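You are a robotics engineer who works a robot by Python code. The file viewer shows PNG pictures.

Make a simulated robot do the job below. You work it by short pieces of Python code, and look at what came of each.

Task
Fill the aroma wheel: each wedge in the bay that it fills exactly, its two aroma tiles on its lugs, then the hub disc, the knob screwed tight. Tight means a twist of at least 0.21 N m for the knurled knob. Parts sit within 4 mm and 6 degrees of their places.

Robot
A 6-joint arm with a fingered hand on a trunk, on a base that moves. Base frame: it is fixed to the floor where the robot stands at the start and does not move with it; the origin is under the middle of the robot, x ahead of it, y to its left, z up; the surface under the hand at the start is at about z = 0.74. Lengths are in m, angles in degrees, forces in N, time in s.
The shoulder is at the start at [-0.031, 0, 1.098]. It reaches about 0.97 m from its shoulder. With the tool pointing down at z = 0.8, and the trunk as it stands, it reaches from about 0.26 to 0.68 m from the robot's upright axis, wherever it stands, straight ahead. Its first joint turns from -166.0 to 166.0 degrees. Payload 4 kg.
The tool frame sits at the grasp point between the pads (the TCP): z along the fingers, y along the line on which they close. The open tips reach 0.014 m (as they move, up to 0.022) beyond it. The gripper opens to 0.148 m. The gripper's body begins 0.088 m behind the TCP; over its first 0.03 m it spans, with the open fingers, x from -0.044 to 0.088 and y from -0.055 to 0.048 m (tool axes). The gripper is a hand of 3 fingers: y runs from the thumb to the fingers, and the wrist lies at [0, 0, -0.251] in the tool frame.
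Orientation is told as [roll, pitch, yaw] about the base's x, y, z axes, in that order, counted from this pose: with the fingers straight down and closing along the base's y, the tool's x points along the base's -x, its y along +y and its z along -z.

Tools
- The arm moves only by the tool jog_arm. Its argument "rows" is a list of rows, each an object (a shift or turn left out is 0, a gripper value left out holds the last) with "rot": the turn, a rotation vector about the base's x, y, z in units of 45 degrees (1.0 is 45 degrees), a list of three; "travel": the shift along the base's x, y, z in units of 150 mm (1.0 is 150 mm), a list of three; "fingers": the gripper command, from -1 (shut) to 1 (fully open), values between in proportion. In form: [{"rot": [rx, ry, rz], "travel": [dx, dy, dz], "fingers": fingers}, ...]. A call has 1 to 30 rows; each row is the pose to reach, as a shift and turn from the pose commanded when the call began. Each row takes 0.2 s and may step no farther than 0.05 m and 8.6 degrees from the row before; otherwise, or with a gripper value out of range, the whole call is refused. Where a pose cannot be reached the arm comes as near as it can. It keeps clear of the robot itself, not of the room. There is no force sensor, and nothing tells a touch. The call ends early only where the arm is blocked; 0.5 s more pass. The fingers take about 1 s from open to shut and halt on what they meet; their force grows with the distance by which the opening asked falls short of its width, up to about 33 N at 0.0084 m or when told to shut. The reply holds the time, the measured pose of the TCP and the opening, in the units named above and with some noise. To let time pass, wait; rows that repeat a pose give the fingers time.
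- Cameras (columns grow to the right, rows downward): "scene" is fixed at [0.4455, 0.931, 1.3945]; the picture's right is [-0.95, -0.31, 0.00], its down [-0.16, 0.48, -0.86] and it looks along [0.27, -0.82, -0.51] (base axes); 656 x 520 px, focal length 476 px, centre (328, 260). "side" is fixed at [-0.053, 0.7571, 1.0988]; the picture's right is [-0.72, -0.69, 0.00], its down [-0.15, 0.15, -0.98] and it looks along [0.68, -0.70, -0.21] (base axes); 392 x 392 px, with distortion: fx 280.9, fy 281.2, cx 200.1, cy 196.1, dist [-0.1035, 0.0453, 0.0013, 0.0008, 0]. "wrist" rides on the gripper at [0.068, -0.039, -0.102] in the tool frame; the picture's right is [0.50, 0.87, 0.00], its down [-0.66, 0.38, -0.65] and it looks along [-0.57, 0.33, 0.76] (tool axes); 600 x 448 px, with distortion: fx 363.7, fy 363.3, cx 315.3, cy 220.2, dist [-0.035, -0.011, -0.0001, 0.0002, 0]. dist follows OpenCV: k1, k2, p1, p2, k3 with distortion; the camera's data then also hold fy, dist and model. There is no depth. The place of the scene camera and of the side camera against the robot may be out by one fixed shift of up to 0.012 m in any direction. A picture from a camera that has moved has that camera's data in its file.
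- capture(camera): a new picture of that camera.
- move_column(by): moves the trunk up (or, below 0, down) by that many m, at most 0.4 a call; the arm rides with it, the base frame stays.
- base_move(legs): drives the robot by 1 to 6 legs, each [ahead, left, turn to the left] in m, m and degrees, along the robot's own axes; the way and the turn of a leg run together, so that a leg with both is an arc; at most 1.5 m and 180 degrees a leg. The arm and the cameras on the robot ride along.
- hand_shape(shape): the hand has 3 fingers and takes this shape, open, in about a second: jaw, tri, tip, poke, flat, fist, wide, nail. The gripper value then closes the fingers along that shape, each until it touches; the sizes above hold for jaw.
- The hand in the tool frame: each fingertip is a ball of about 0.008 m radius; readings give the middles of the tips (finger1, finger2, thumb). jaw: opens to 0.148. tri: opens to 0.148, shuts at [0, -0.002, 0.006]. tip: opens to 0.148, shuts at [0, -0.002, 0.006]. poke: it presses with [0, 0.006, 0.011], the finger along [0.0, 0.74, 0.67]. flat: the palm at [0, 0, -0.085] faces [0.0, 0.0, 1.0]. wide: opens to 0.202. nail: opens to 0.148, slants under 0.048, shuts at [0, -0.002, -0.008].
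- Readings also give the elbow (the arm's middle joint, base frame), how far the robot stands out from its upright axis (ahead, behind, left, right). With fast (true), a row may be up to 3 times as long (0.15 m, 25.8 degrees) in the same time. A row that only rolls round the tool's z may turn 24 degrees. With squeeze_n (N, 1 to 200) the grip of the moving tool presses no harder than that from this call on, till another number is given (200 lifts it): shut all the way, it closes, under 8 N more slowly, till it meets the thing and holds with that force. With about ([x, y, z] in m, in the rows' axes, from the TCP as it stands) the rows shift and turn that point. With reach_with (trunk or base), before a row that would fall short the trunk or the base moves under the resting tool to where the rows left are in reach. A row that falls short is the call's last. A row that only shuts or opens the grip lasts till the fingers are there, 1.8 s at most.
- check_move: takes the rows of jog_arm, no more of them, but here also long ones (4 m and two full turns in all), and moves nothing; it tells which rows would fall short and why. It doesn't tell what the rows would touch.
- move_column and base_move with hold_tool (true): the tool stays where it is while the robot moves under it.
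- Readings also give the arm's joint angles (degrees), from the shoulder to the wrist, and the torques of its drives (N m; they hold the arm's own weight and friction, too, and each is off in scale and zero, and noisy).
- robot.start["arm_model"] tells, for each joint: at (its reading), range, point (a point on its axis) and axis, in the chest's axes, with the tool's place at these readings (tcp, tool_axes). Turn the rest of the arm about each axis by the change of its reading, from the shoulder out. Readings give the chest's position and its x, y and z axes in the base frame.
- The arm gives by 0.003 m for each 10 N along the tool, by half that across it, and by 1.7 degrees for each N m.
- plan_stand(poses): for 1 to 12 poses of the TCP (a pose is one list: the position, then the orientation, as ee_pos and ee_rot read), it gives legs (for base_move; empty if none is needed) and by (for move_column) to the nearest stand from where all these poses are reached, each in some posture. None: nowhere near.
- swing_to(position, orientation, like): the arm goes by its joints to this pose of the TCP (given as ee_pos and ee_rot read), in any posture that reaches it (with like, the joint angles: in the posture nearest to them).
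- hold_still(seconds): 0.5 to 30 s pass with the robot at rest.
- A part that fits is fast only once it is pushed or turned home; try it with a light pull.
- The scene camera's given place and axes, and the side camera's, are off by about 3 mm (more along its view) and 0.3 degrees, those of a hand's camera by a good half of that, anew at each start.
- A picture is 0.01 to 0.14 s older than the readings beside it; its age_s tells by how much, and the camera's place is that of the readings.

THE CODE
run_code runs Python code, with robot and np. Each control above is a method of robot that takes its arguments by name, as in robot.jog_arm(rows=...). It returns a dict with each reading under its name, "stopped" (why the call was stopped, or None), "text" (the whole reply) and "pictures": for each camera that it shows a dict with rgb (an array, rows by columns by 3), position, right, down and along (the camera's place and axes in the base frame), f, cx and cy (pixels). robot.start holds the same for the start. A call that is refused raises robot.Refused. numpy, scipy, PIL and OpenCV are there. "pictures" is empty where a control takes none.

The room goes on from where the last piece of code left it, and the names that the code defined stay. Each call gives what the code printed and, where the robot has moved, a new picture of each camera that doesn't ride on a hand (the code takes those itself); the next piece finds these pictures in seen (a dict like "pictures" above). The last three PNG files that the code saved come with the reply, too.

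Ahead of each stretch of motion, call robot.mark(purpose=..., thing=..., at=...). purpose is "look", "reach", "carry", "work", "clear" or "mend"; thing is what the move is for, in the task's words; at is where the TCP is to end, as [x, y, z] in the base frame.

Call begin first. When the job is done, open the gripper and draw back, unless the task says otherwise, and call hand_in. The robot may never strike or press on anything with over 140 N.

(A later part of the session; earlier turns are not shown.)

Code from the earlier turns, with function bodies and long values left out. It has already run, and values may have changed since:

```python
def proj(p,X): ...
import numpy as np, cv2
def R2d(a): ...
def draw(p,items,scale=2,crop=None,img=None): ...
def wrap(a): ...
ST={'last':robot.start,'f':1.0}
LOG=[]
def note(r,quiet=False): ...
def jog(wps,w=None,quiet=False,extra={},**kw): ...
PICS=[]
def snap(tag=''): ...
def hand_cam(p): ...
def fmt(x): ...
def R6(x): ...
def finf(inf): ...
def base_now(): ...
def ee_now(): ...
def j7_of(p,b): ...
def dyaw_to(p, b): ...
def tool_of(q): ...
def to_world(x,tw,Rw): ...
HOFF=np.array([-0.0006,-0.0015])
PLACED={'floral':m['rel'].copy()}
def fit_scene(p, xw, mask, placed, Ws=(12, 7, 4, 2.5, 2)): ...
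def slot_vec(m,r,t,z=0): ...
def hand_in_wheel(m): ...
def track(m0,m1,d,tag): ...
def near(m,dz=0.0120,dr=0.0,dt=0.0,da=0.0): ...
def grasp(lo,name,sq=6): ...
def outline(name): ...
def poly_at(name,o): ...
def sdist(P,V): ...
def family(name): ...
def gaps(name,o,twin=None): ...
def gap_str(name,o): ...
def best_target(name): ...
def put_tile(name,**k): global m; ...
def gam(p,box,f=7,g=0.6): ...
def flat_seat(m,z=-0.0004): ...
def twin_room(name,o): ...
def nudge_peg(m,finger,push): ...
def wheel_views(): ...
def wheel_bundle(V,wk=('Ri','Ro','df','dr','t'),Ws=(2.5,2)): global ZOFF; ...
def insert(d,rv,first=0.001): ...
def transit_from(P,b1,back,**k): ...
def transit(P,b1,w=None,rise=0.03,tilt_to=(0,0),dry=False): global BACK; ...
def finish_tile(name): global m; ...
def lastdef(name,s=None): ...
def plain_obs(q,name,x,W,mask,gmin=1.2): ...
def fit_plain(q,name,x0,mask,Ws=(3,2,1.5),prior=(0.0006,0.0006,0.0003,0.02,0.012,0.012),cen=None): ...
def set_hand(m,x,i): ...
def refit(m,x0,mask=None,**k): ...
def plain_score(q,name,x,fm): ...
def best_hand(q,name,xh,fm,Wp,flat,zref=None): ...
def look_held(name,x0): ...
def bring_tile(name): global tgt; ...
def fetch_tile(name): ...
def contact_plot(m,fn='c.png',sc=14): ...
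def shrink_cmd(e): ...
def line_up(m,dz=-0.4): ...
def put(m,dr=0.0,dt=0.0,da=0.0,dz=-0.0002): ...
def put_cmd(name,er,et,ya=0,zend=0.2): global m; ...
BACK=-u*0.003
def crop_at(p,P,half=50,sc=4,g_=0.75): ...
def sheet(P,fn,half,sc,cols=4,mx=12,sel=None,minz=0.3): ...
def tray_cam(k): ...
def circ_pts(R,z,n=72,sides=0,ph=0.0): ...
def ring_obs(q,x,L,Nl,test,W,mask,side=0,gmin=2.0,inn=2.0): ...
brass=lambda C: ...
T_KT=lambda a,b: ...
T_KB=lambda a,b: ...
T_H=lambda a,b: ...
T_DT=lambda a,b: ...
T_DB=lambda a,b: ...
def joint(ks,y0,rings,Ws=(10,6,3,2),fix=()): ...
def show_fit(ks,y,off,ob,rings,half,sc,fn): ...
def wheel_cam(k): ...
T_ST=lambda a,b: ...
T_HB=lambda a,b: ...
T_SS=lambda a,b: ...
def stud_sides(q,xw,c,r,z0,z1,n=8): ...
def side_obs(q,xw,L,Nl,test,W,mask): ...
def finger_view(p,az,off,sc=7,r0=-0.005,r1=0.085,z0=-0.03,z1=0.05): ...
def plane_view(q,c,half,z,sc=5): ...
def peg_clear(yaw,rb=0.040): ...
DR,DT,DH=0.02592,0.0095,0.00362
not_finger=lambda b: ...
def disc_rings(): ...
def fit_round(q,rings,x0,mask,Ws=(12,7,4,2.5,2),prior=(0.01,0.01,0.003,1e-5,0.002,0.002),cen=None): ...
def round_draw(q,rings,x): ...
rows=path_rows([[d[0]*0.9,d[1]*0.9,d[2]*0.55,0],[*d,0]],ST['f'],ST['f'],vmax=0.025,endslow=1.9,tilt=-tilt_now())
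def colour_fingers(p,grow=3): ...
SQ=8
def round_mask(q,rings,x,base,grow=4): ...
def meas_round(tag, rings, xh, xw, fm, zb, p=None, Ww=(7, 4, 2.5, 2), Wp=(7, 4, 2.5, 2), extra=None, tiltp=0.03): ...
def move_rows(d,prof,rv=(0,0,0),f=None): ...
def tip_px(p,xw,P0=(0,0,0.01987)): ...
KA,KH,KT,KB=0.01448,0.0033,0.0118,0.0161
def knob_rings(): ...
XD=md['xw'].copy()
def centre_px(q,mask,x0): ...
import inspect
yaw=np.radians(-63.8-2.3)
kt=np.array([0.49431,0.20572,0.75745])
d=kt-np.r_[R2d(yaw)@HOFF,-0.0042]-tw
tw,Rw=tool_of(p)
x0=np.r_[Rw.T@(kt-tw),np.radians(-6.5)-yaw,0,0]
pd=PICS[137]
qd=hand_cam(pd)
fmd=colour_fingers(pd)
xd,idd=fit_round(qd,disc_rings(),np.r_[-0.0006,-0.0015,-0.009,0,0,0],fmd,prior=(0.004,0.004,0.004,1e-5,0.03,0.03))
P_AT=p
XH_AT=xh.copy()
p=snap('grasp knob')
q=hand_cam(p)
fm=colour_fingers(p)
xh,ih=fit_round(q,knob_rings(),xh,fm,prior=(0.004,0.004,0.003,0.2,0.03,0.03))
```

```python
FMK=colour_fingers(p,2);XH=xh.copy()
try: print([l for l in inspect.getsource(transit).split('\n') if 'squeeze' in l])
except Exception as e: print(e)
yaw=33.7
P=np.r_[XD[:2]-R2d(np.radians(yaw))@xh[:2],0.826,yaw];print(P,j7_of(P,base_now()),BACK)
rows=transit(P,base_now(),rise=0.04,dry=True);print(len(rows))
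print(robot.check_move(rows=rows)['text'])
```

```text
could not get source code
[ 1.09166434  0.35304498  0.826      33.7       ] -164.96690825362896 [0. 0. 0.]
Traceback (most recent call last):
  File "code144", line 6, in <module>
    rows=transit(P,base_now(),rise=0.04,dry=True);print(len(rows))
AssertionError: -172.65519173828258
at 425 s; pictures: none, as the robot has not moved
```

```python
print(lastdef('dyaw_to'))
print(j7_of(ee_now(),base_now()),ST['last']['joint angles'])
for r_ in LOG[-12:]:
    print(r_['time'],r_['ee_pos'],r_['ee_rot'],r_['joint angles'],r_['robot x, y, heading'],round(j7_of(np.r_[r_['ee_pos'],r_['ee_rot'][2]],np.array(r_['robot x, y, heading'])),1),r_['joint torques'][-1])
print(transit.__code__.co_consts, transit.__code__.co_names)
```

```text
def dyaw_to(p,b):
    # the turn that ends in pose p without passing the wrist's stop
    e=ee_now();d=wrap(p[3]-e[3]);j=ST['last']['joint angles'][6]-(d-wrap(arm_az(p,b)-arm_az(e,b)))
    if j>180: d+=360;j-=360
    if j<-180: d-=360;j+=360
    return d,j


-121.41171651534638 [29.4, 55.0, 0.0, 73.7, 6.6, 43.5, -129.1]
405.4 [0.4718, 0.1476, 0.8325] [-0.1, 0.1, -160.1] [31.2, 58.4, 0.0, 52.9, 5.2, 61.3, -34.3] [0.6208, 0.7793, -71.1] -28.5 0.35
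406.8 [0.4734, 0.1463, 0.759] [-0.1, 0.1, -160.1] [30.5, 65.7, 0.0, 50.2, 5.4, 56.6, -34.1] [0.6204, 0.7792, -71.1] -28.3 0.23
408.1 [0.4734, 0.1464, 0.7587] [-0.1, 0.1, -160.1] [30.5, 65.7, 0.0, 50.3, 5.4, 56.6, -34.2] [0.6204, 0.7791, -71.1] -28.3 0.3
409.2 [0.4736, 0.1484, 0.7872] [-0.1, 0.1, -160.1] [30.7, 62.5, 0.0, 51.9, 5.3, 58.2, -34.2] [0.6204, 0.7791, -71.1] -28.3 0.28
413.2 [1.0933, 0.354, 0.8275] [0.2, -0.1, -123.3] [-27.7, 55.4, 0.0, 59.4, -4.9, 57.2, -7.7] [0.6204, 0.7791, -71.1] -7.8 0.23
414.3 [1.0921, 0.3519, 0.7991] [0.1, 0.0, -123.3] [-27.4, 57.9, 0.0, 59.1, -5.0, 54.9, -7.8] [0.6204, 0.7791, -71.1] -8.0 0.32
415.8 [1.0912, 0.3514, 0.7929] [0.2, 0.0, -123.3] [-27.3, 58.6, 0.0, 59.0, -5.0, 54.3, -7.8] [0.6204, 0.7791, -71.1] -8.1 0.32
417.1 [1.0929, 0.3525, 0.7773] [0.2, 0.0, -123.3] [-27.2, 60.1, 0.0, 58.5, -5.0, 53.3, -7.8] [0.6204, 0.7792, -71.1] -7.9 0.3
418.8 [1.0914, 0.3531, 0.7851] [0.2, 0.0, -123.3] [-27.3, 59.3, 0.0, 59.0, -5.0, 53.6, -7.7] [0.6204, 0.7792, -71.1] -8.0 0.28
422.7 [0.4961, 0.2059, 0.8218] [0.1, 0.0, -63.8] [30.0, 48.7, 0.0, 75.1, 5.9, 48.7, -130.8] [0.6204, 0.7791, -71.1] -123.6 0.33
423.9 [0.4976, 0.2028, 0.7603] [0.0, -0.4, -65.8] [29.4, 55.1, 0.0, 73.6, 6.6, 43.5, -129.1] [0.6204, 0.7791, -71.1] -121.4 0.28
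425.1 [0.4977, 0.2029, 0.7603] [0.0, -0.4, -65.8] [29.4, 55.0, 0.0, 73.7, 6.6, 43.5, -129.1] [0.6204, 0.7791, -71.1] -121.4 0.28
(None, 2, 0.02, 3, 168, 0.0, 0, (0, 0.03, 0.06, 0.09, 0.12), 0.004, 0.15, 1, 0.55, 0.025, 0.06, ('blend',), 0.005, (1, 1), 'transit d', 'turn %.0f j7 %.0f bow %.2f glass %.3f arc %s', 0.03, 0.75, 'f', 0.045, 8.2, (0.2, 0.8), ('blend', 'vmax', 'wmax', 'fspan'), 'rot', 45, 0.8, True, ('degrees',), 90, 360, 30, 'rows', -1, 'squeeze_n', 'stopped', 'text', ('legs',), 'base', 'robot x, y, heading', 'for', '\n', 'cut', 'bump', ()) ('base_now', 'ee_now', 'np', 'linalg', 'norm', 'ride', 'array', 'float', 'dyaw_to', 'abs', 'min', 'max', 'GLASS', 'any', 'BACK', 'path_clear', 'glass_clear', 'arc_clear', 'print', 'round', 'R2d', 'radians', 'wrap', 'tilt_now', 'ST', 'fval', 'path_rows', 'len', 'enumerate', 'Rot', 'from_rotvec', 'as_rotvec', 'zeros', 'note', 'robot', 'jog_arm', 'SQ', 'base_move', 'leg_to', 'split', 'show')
at 425 s; pictures: none, as the robot has not moved
```

```python
_dy=dyaw_to
def dyaw_to(p,b):
    d=wrap(p[3]-ee_now()[3]);return d,-7.8-(p[3]+123.3)
rows=transit(P,base_now(),rise=0.04,dry=True);print(len(rows))
ck=robot.check_move(rows=rows)['text'];print(ck)
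assert 'short' not in ck or 'No row' in ck or 'no row' in ck or 'none' in ck.lower(),'check'
robot.mark(purpose='carry',thing='knurled knob',at=[float(XD[0]),float(XD[1]),0.799])
r=transit(P,base_now(),rise=0.04)
dyaw_to=_dy
def disc_extra(p,xw,mk):
    X=np.r_[xw[:3]+R6(xw)@[0,0,0.0103],0,xw[4],xw[5]];return round_mask(p,disc_rings(),X,mk)
m=meas_round('hover knob wheel',knob_rings(),XH,XD,FMK,KB,Ww=(12,7,4,2.5,2),extra=disc_extra);m['im'].save('a.png')
```

```text
transit d [0.594 0.15  0.066] turn 100 j7 -165 bow 0.00 glass 0.113 arc [1 1]
17
every row is in reach
fingertips at the last pose, as now bent (base frame): [[1.071, 0.353, 0.821], [1.101, 0.372, 0.821], [1.103, 0.337, 0.821]]
transit d [0.594 0.15  0.066] turn 100 j7 -165 bow 0.00 glass 0.113 arc [1 1]
{'stopped': None, 'time': 429.0, 'ee_pos': [1.0911, 0.3541, 0.8275], 'ee_rot': [-0.2, 0.0, 33.6], 'grip_width': 0.0216, 'robot x, y, heading': [0.6204, 0.7792, -71.1]}
 j [-27.7, 55.3, 0.0, 59.7, -5.0, 57.2, -164.5] tq [-3.76, -22.8, 0.18, -6.01, -0.1, -0.01, 0.3] tips [[0.0181, 0.0099, 0.0058], [-0.0162, 0.0103, 0.0063], [0.0002, -0.0188, 0.0066]]
hover knob wheel | hand xyz [-0.04  0.1  -5.79] yaw 56.85 tilt [ 1.34 -0.69] n 25 inl 24 med 0.11 sd [0.56 0.35 0.94] [1.43 1.24 0.84]
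  wheel xyz [1095.78  352.35  759.76] yaw 332.60 tilt [-0.07 -0.39] n 601 inl 595 med 0.09 sd [0.08 0.07 0.08] [0.03 0.03 0.03] nw 46
  others {'floral': [-0.8, 0.1, -0.2, 13.0], 'stone': [-1.0, -0.3, -0.0, 28.0], 'citrus': [-0.5, 0.1, -0.1, 29.0], 'herbal': [-0.3, -0.2, 0.4, 12.0], 'orchard': [-0.1, 0.0, -0.1, 43.0], 'mineral': [-0.0, -0.2, 0.5, 44.0], 'pear': [0.2, 0.0, 0.9, 61.0], 'fennel': [-0.0, -0.5, 0.1, 72.0], 'peach': [-1.0, 0.0, 0.0, 39.0], 'thyme': [0.5, 0.3, 0.2, 51.0], 'quince': [0.3, 0.4, -0.1, 13.0], 'lemon': [0.4, -0.7, -0.1, 60.0], 'lime': [1.0, 0.4, 0.1, 31.0], 'apricot': [1.0, -0.2, 0.0, 20.0], 'chalk': [0.9, 0.5, 0.1, 39.0]}
  OVER HUB [-2.58  3.65 45.67] tilt [1.48 0.56] hand tilt [-0.02  0.38] hand axis [-2.29  3.18 67.55]
at 429 s; pictures: scene, side, a.png
```

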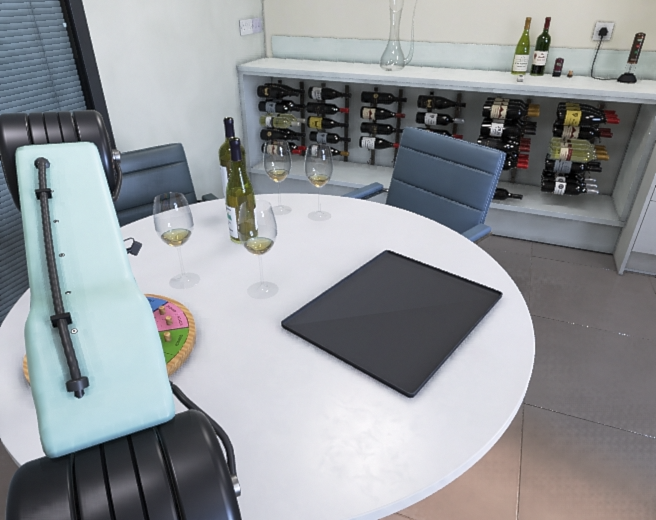

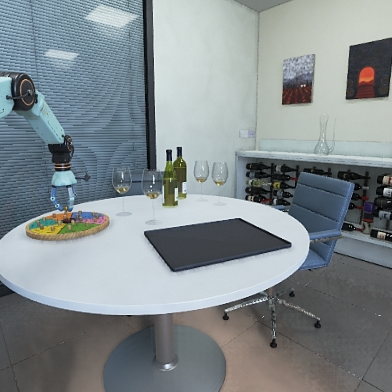

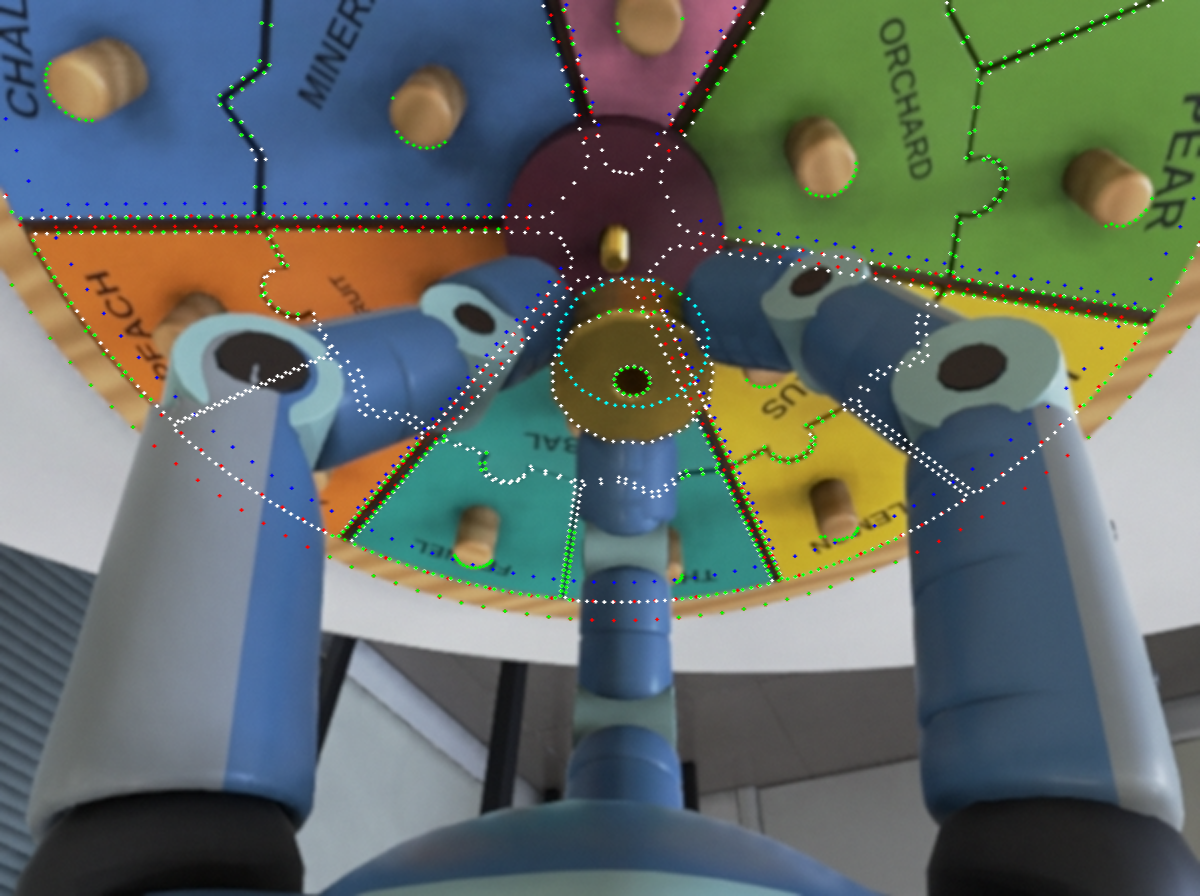

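```python
p=m['p'];q=hand_cam(p)
g=(255*np.clip(p['rgb']/255.*2.0,0,1)**0.8).astype(np.uint8)
draw(p,[],7,(255,100,380,235),img=g).save('a.png')
xx=np.r_[-0.0007,-0.0003,-0.0047,m['xh'][3],0,0]
draw(p,round_draw(q,knob_rings(),xx),7,(255,100,380,235),img=g).save('b.png')
print(T_KT,T_KB,T_H)
print(tip_px(p,m['xw']))
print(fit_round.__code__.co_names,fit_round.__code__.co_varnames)
```

```text
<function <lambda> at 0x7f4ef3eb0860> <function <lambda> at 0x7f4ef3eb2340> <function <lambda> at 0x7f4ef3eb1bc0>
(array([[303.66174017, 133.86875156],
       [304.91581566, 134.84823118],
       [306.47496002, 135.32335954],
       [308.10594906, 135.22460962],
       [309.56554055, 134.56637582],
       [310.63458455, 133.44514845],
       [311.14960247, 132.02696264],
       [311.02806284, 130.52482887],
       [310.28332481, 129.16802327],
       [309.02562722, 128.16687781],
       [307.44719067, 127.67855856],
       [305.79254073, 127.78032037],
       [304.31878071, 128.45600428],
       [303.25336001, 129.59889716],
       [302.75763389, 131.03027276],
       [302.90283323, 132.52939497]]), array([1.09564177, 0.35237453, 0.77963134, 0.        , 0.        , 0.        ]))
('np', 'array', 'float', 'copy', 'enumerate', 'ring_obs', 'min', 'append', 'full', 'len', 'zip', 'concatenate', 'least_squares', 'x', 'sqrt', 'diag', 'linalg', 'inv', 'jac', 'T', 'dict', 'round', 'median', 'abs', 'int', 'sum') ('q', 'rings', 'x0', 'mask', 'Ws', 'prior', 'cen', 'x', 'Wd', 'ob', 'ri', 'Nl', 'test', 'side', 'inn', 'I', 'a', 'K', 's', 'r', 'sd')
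at 429 s; pictures: a.png, b.png
```

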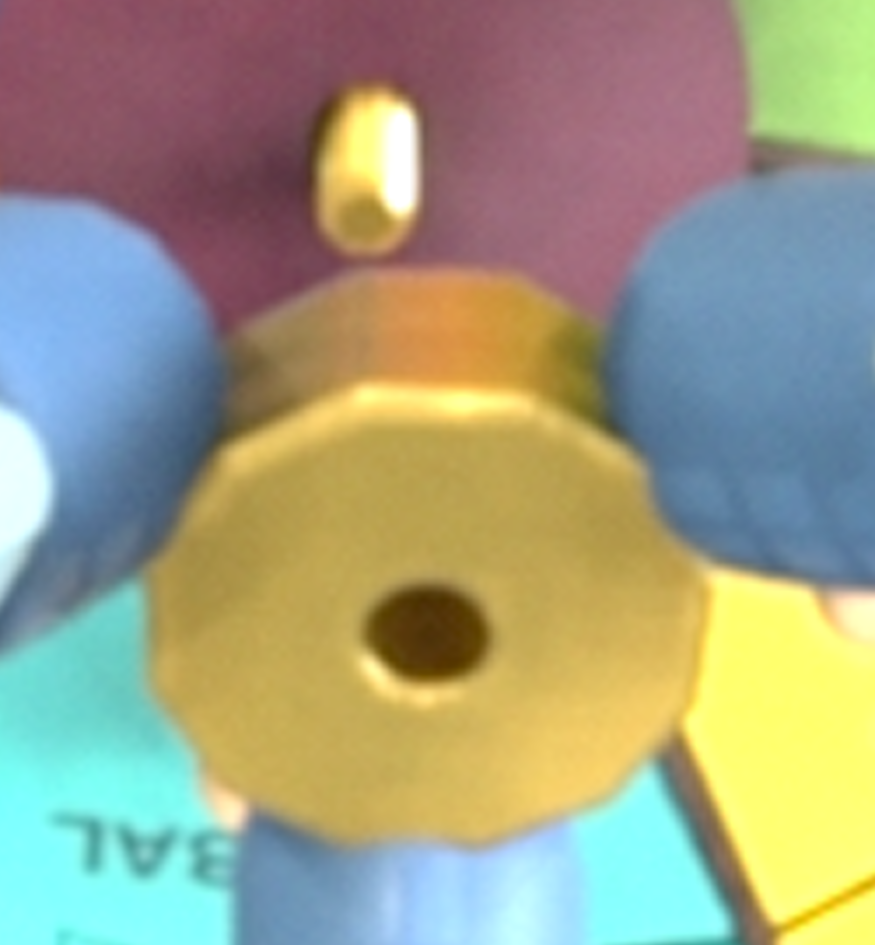

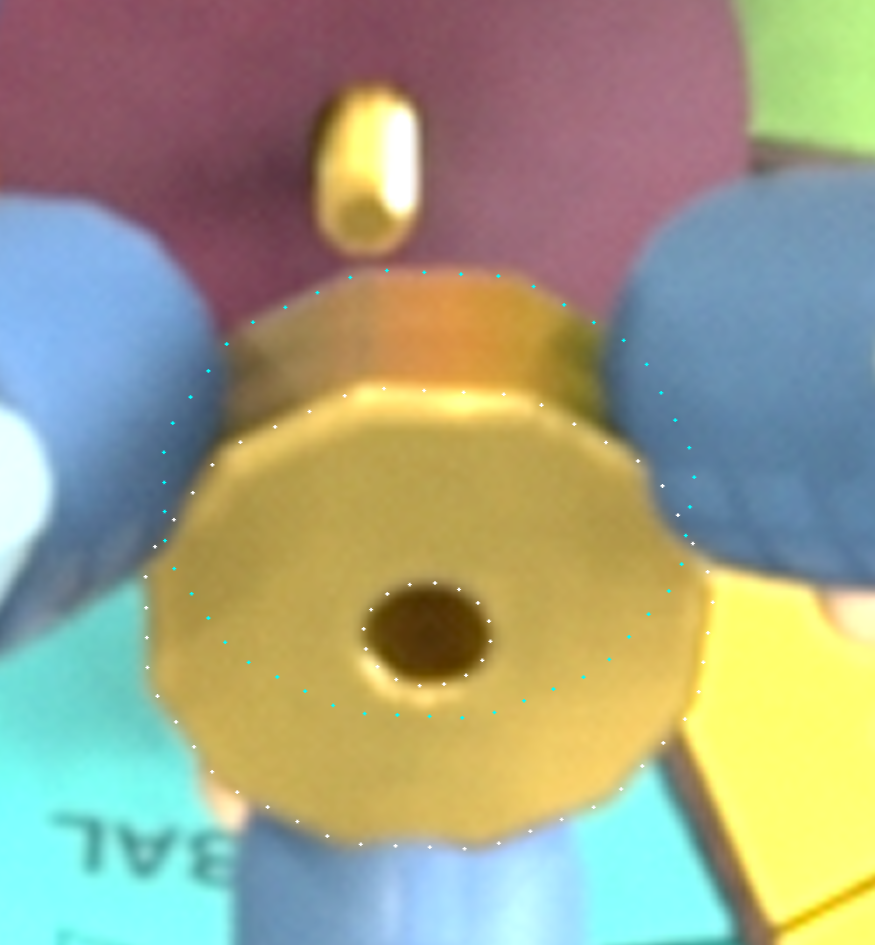

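```python
from scipy.ndimage import map_coordinates
from scipy.optimize import least_squares
def knob_model():
    Pt=[];Nn=[];K=[]
    for k in range(12):
        a=np.radians(30*k);n=np.array([np.cos(a),np.sin(a),0]);t=np.array([-np.sin(a),np.cos(a),0])
        for s in (-0.0024,-0.0008,0.0008,0.0024):
            Pt.append(n*KA+t*s);Nn.append(n);K.append(0)
            Pt.append(n*KA+t*s+[0,0,-KT]);Nn.append(n);K.append(1)
    for k in range(16):
        a=np.radians(22.5*k);n=np.array([np.cos(a),np.sin(a),0]);Pt.append(n*KH2);Nn.append(n);K.append(2)
    return np.array(Pt),np.array(Nn),np.array(K)
KH2=0.0032
def fit_knob(p,x0,prior=(0.003,0.003,0.002,0.2,0.03,0.03),Ws=(4,2.5,1.5,1.5),hole=True):
    q=hand_cam(p);Pt,Nn,K=knob_model();img=np.sqrt(cv2.GaussianBlur(p['rgb'].astype(np.float32),(0,0),0.6));x=np.array(x0,float);x0=x.copy();pr=np.array(prior)
    for W in Ws:
        X=Pt@R6(x).T+x[:3];Nw=Nn@R6(x).T;uv=proj(q,X);Tw=np.cross(R6(x)[:,2],Nw);tv=proj(q,X+Tw*1e-4)-uv;tv/=np.linalg.norm(tv,axis=1)[:,None];nv=np.c_[tv[:,1],-tv[:,0]]
        view=(q['position']-X);view/=np.linalg.norm(view,axis=1)[:,None]
        ok=(K==0)|((K==2)&hole)|((K==1)&((Nw*view).sum(1)>0.42))
        s=np.arange(-W-0.5,W+0.51,0.1);S=uv[:,None]+nv[:,None]*s[None,:,None]
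        V=np.stack([np.mean([map_coordinates(img[...,c],[S[...,1]+o*tv[:,1,None],S[...,0]+o*tv[:,0,None]],order=3,prefilter=False) for o in (-1,0,1)],0) for c in range(3)],-1)
        G=np.linalg.norm(V[:,10:]-V[:,:-10],axis=-1);sm=s[5:-5];j=G.argmax(1);g=G.max(1);ok&=(j>0)&(j<len(sm)-1)&(g>0.45)
        E=uv+nv*sm[j][:,None];w=np.clip(g/1.2,0.3,1)*np.where(K==2,0.7,1)
        def res(y): return np.r_[(((proj(q,Pt[ok]@R6(y).T+y[:3])-E[ok])*nv[ok]).sum(1))*w[ok]/0.3,(y-x0)/pr]
        so=least_squares(res,x,loss='soft_l1',x_scale=pr);x=so.x
    rr=((proj(q,Pt[ok]@R6(x).T+x[:3])-E[ok])*nv[ok]).sum(1);sd=np.sqrt(np.diag(np.linalg.inv(so.jac.T@so.jac)))
    return x,dict(E=E[ok],n=int(ok.sum()),med=float(np.median(abs(rr))),sd=sd,uv=proj(q,Pt@R6(x).T+x[:3])[(K!=1)],byk=[round(float(np.median(rr[K[ok]==k])),2) if (K[ok]==k).any() else None for k in range(3)])
def kshow(p,inf,name='a.png',box=(255,100,380,235),extra=[]):
    g=(255*np.clip(p['rgb']/255.*1.8,0,1)**0.8).astype(np.uint8);draw(p,[(inf['uv'],(255,255,255)),(inf['E'],(0,255,0))]+extra,7,box,img=g).save(name)
for pp,x0 in ((P_AT,XH_AT),(PICS[145],XH),(p,xx)):
    xk,ik=fit_knob(pp,x0);print(pp['tag'],fmt(xk),ik['n'],round(ik['med'],2),np.round(ik['sd'][:3]*1000,2),np.round(np.degrees(ik['sd'][3:]),2),ik['byk'])
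kshow(p,ik)
```

```text
at knob xyz [-1.51 -1.91 -5.29] yaw 59.65 tilt [ 1.38 -0.79] 68 0.2 [0.13 0.08 0.23] [0.67 0.32 0.36] [-0.0, 0.75, -0.3]
grasp knob xyz [-1.17 -1.   -3.42] yaw 58.07 tilt [ 0.73 -0.18] 68 0.3 [0.14 0.09 0.23] [0.8  0.39 0.35] [0.03, 0.26, -0.25]
hover knob wheel xyz [-1.21 -0.5  -4.08] yaw 56.83 tilt [-0.76 -0.96] 65 0.29 [0.13 0.08 0.22] [0.76 0.36 0.33] [-0.0, 0.11, -0.6]
at 429 s; pictures: a.png
```

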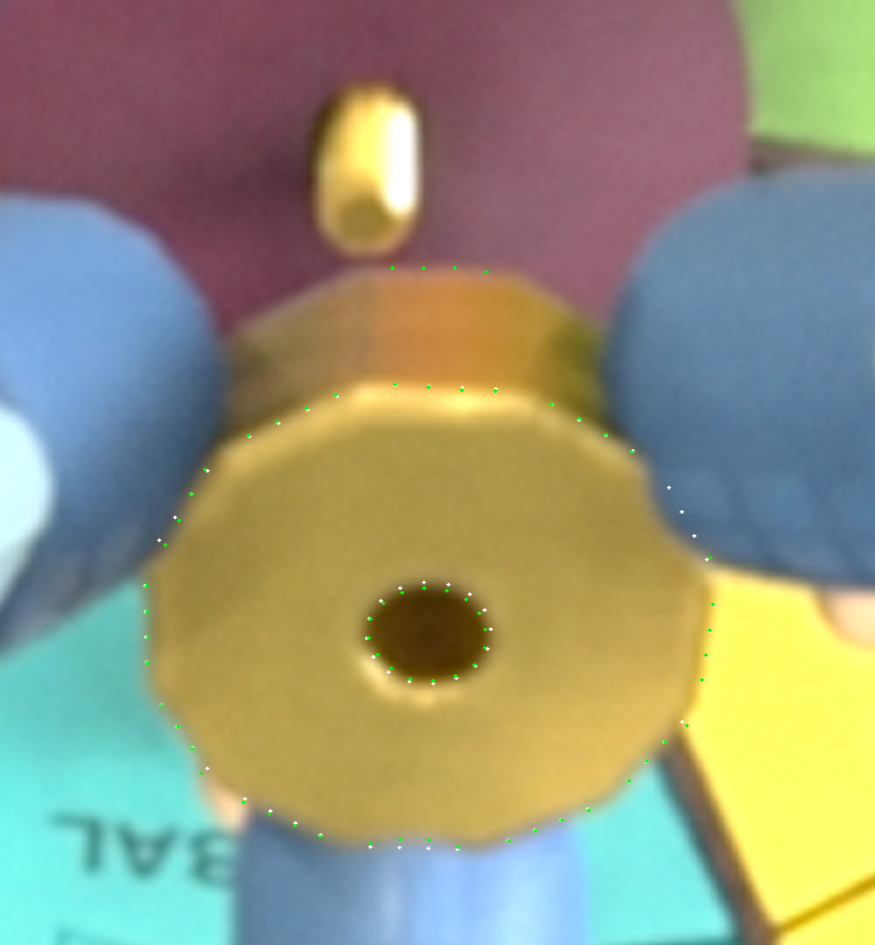

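```python
KH2=0.00305
def meas_knob(tag,xh,xw,p=None,fm=None,Ww=(7,4,2.5,2),prior=(0.003,0.003,0.002,0.3,0.02,0.02),Ws=(4,2.5,1.5,1.5),quiet=False):
    p=snap(tag) if p is None else p;q=hand_cam(p);fm=FMK if fm is None else fm
    xh,ik=fit_knob(p,xh,prior=prior,Ws=Ws);mk=disc_extra(p,xw,round_mask(q,knob_rings(),xh,fm))
    xw,iw=fit_scene(p,xw,mk,list(PLACED),Ws=Ww);tw,Rw=tool_of(p);xp=to_world(xh,tw,Rw);Rz=R6(np.r_[0,0,0,-xw[3],0,0])
    A=R6(xw)@Rz;tip=xw[:3]+R6(xw)@[0,0,0.01987];e=A.T@(xp[:3]+R6(xp)@[0,0,-KB]-tip);et=A.T@(xp[:3]-tip);ax=A.T@R6(xp)[:,2];tl=np.degrees(np.cross([0,0,1.],ax)[:2]);hx=A.T@Rw[:,2];th=np.degrees(np.cross([0,0,1.],hx)[:2])
    ph=(np.degrees(xp[3]-xw[3])+15)%30-15
    print(tag,'| hand',fmt(xh),ik['n'],round(ik['med'],2));print('  wheel',fmt(xw),finf(iw))
    print('  KNOB bottom vs tip',np.round(e*1000,2),'top',np.round(et*1000,2),'tilt',np.round(tl,2),'phase %.1f'%ph,'| hand tilt',np.round(th,2),'hand',np.round(A.T@(tw-tip)*1000,2))
    im=draw(p,iw['it']+[(iw['E'],(0,255,0))]+[(ik['uv'],(255,255,255)),(ik['E'],(0,255,0))],2)
    return dict(p=p,xh=xh,xw=xw,e=e,et=et,tl=tl,th=th,ik=ik,iw=iw,im=im,hand=A.T@(tw-tip),ph=ph)
m=meas_knob('hover knob wheel',np.r_[-0.001,-0.0004,-0.0044,xk[3],0,0],m['xw'],p=p,prior=(0.003,0.003,0.0003,0.2,0.01,0.01))
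d=-m['e']+[0,0,0.003];print(d)
rv=-(m['tl']*0.5+m['th']*0.5);print(rv)
```

```text
hover knob wheel | hand xyz [-1.19 -0.51 -4.09] yaw 57.11 tilt [-0.54 -0.83] 65 0.2
  wheel xyz [1095.77  352.36  759.74] yaw 332.59 tilt [-0.07 -0.39] n 604 inl 598 med 0.09 sd [0.08 0.07 0.08] [0.03 0.03 0.03]
  KNOB bottom vs tip [-2.85  2.08 28.31] top [-3.02  2.09 44.41] tilt [-0.01 -0.6 ] phase -1.8 | hand tilt [-0.02  0.39] hand [-2.29  3.17 48.5 ]
[ 0.00285134 -0.00208291 -0.02531305]
[0.01639025 0.10423199]
at 429 s; pictures: none, as the robot has not moved
```

```python
d=np.array([0.0026,-0.0020,-0.025])
r=note(robot.jog_arm(rows=move_rows(d,[(0.4,0.2),(0.85,0.55),(1,0.85),(1,1)]),squeeze_n=SQ))
m=meas_knob('near knob',m['xh'],m['xw'],prior=(0.003,0.003,0.0003,0.2,0.01,0.01));m['im'].save('a.png');kshow(m['p'],m['ik'],'b.png')
```

```text
{'stopped': None, 'time': 430.1, 'ee_pos': [1.0944, 0.3516, 0.8008], 'ee_rot': [-0.2, -0.1, 33.6], 'grip_width': 0.0216, 'robot x, y, heading': [0.6204, 0.7792, -71.1]}
 j [-27.4, 58.2, 0.0, 58.1, -5.0, 55.8, -164.6] tq [-3.56, -23.98, 0.19, -6.03, -0.12, -0.11, 0.23] tips [[0.0181, 0.0099, 0.0058], [-0.0162, 0.0103, 0.0063], [0.0002, -0.0188, 0.0066]]
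near knob | hand xyz [-1.43 -0.79 -3.49] yaw 57.30 tilt [-0.46 -0.57] 63 0.2
  wheel xyz [1095.3   351.27  758.64] yaw 332.21 tilt [-0.33  0.02] n 599 inl 591 med 0.08 sd [0.08 0.08 0.08] [0.04 0.03 0.03]
  KNOB bottom vs tip [-0.64 -0.73  4.18] top [-0.88 -0.76 20.28] tilt [ 0.1  -0.87] phase -1.3 | hand tilt [ 0.17 -0.14] hand [-0.14  0.68 23.77]
at 430 s; pictures: scene, side, a.png, b.png
```

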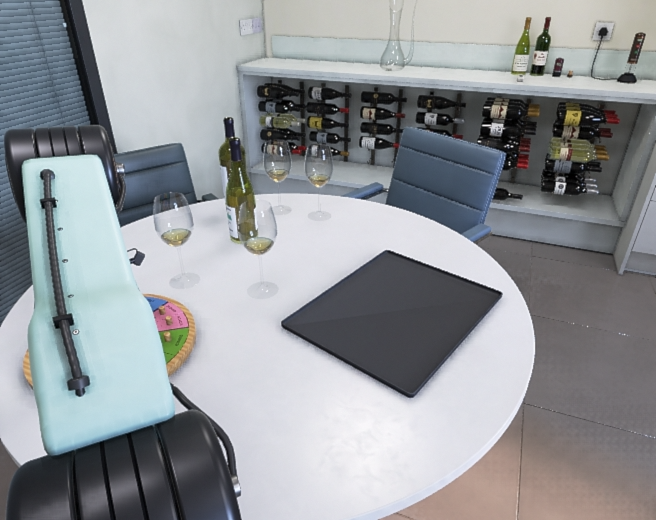

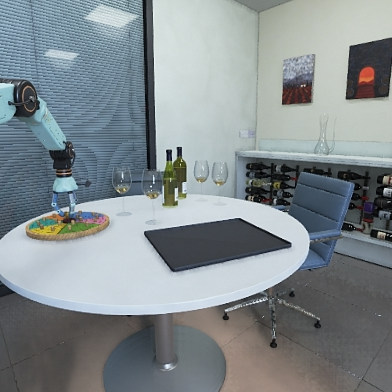

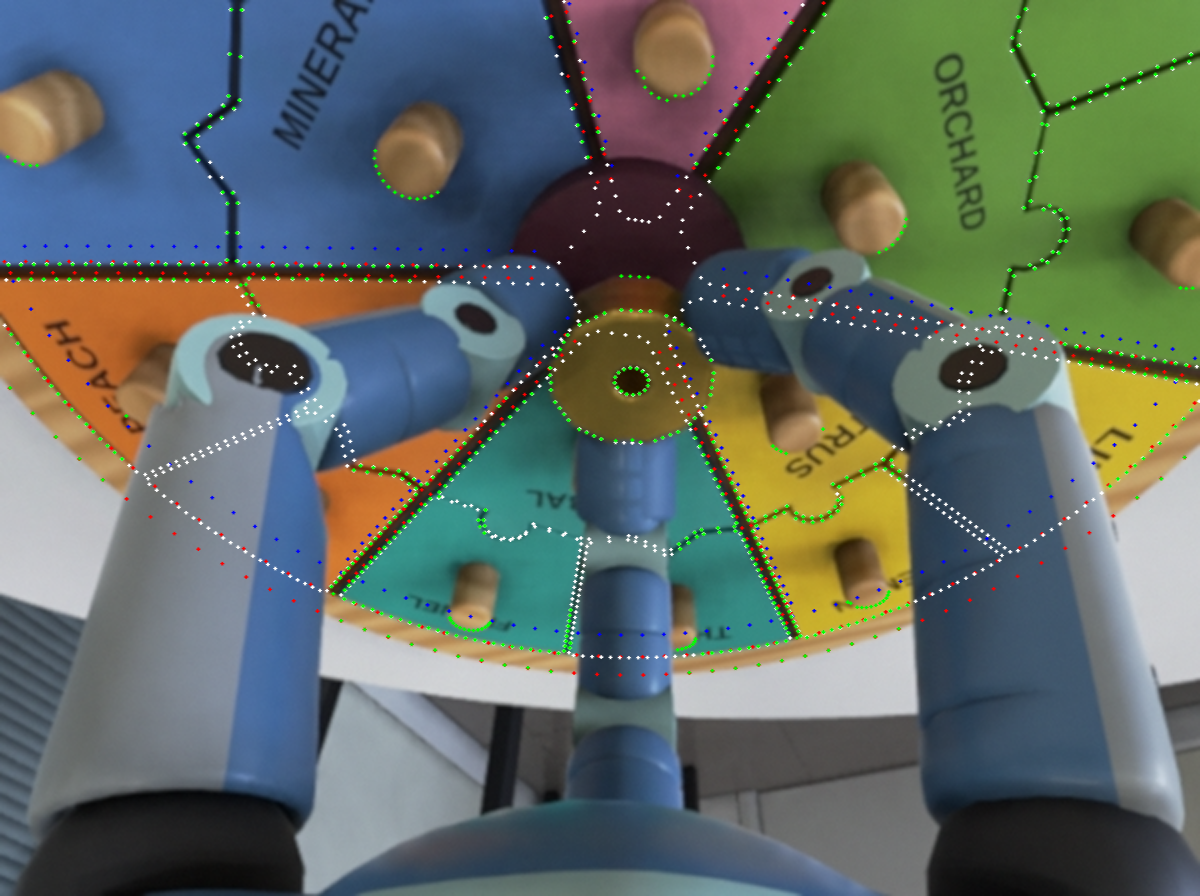

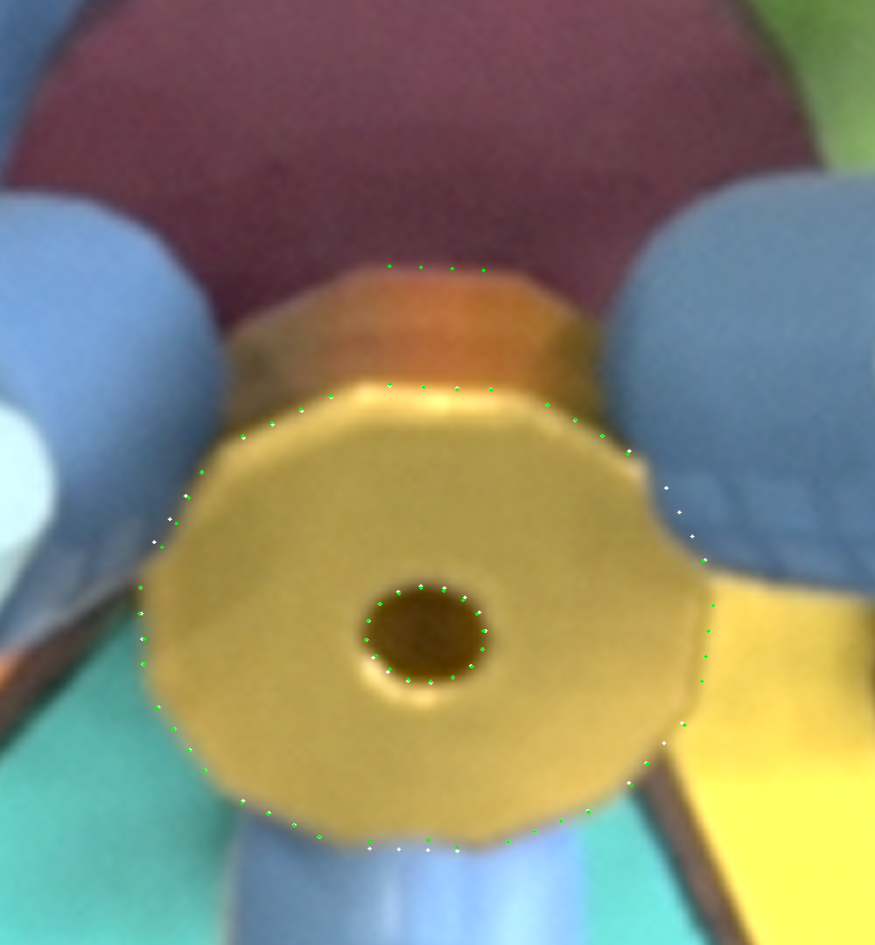

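```python
M_NEAR=m;XH=np.r_[-0.00095,-0.0005,-0.0043,m['xh'][3],0,0]
d=np.array([0.00025,0.0,-0.005])
r=note(robot.jog_arm(rows=move_rows(d,[(0.7,0.4),(1,0.75),(1,1)]),squeeze_n=SQ))
m=meas_knob('on stud knob',m['xh'],m['xw'],prior=(0.003,0.003,0.002,0.2,0.02,0.02));m['im'].save('a.png');kshow(m['p'],m['ik'],'b.png')
```

```text
{'stopped': None, 'time': 431.1, 'ee_pos': [1.0962, 0.3512, 0.7962], 'ee_rot': [-0.2, -0.1, 33.6], 'grip_width': 0.0217, 'robot x, y, heading': [0.6204, 0.7791, -71.1]}
 j [-27.5, 58.8, 0.0, 57.7, -5.0, 55.6, -164.5] tq [-3.29, -23.17, 0.36, -6.31, -0.13, -0.13, 0.27] tips [[0.0167, 0.0118, 0.0056], [-0.0169, 0.0085, 0.0054], [0.0002, -0.0188, 0.0066]]
on stud knob | hand xyz [-1.12 -0.86 -2.9 ] yaw 53.65 tilt [-0.63  0.25] 65 0.18
  wheel xyz [1094.55  351.57  759.53] yaw 332.25 tilt [-0.29  0.16] n 583 inl 577 med 0.09 sd [0.08 0.08 0.08] [0.04 0.03 0.03]
  KNOB bottom vs tip [ 0.26 -1.14 -0.84] top [ 0.17 -1.   15.26] tilt [-0.5  -0.32] phase -5.0 | hand tilt [ 0.17 -0.18] hand [ 0.61  0.33 18.16]
at 431 s; pictures: scene, side, a.png, b.png
```

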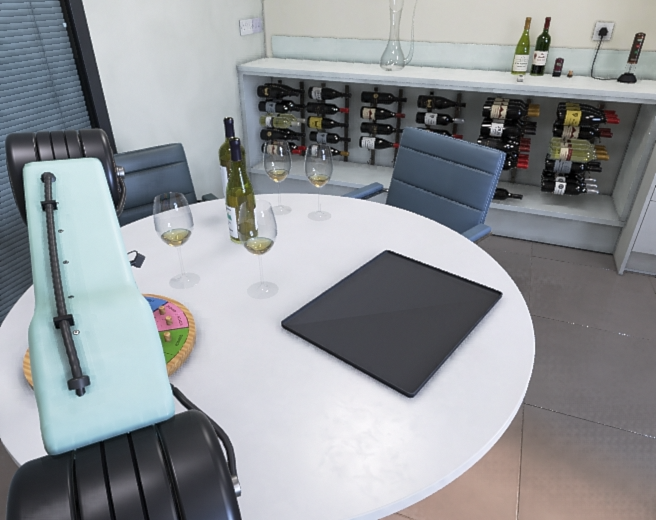

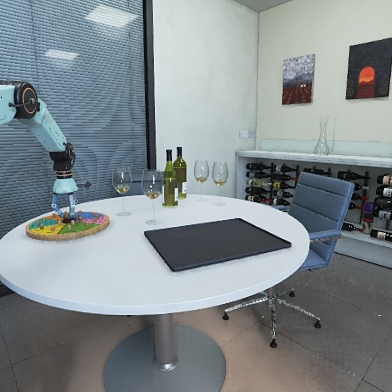

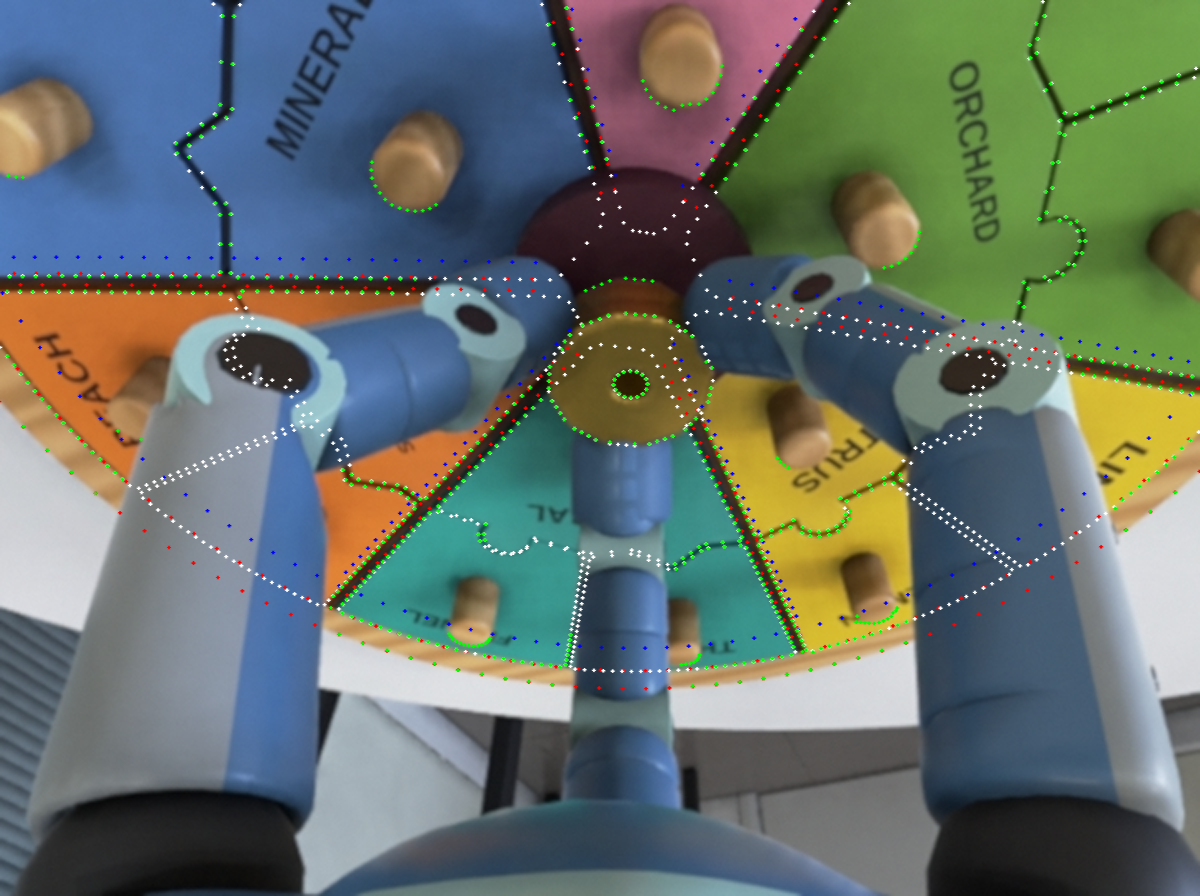

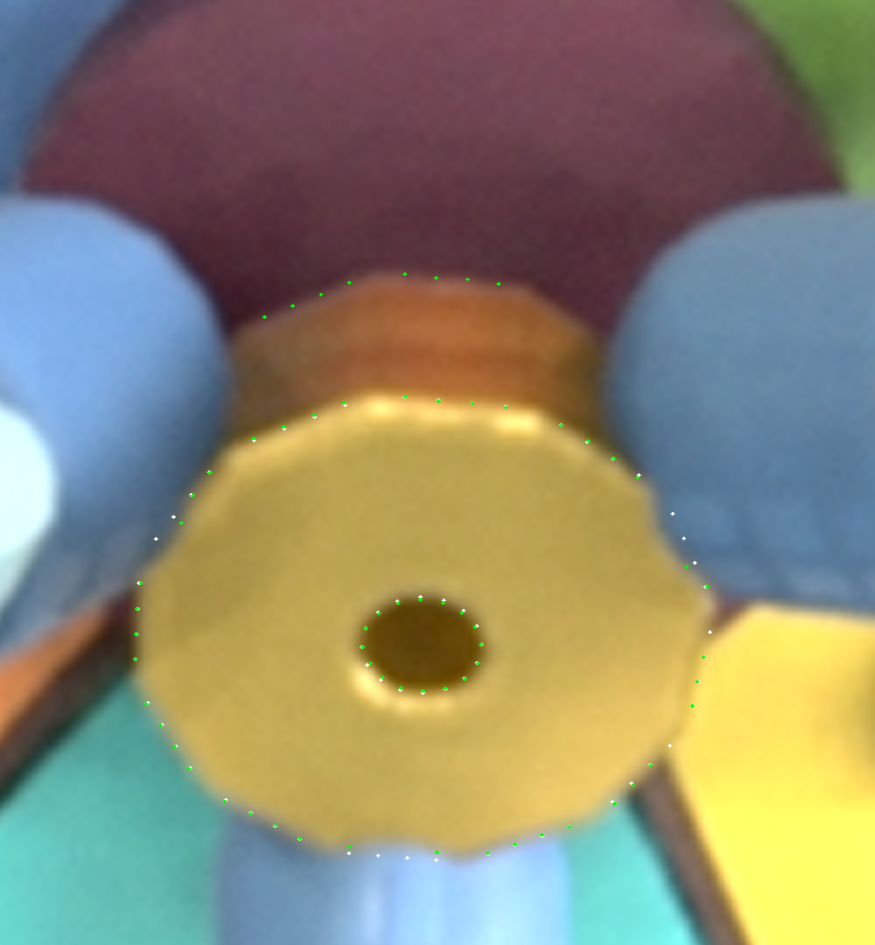

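```python
M_ON=m
def turn_rows(deg,d=(0,0,0),f0=None,f1=None,wmax=23.0,ramp=2.0,fspan=(0,1),dspan=(0,1)):
    f0=ST['f'] if f0 is None else f0;f1=f0 if f1 is None else f1
    for n in range(2,40):
        i=np.arange(n)+0.5;v=np.minimum(1,np.minimum((i+0.2)/ramp,(n-i+0.1)/ramp))
        if abs(deg)*v.max()/v.sum()<=wmax: break
    u=np.cumsum(v)/v.sum();cl=lambda a,s:float(np.clip((a-s[0])/(s[1]-s[0]),0,1))
    return [{'rot':[0.,0.,float(deg*a/45)],'travel':[float(c*cl(a,dspan)/0.15) for c in d],'fingers':float(f0+(f1-f0)*cl(a,fspan))} for a in u]
rows=turn_rows(-180,(-0.0001,0,-0.0005),wmax=20);print(len(rows))
robot.mark(purpose='work',thing='knurled knob',at=[1.095,0.3515,0.787])
try: r=note(robot.jog_arm(rows=rows,squeeze_n=10))
except robot.Refused as e:
    print('refused',e);r=None
if r is not None:
    m=meas_knob('turn 1a',m['xh'],m['xw'],prior=(0.003,0.003,0.002,0.3,0.02,0.02),Ww=(14,9,5,2.5,2));m['im'].save('a.png');kshow(m['p'],m['ik'],'b.png')
```

```text
11
{'stopped': None, 'time': 433.9, 'ee_pos': [1.094, 0.3524, 0.7949], 'ee_rot': [-0.4, 0.1, -146.6], 'grip_width': 0.0229, 'robot x, y, heading': [0.6205, 0.7792, -71.1]}
 j [-27.3, 59.0, 0.0, 57.4, -4.6, 56.1, 15.2] tq [-5.81, -23.46, 0.21, -6.62, 0.4, -0.41, 0.3] tips [[0.0174, 0.0097, 0.0064], [-0.0169, 0.0085, 0.0054], [0.0002, -0.0188, 0.0066]]
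turn 1a | hand xyz [-0.23 -0.99 -3.91] yaw 54.95 tilt [0.29 1.08] 67 0.21
  wheel xyz [1091.81  355.17  759.41] yaw 332.14 tilt [ 0.13 -0.02] n 567 inl 562 med 0.09 sd [0.09 0.08 0.08] [0.04 0.03 0.03]
  KNOB bottom vs tip [ 0.79 -0.04 -2.31] top [ 0.52 -0.21 13.79] tilt [ 0.61 -0.97] phase -3.7 | hand tilt [0.26 0.09] hand [ 0.88 -1.18 17.69]
at 434 s; pictures: scene, side, a.png, b.png
```

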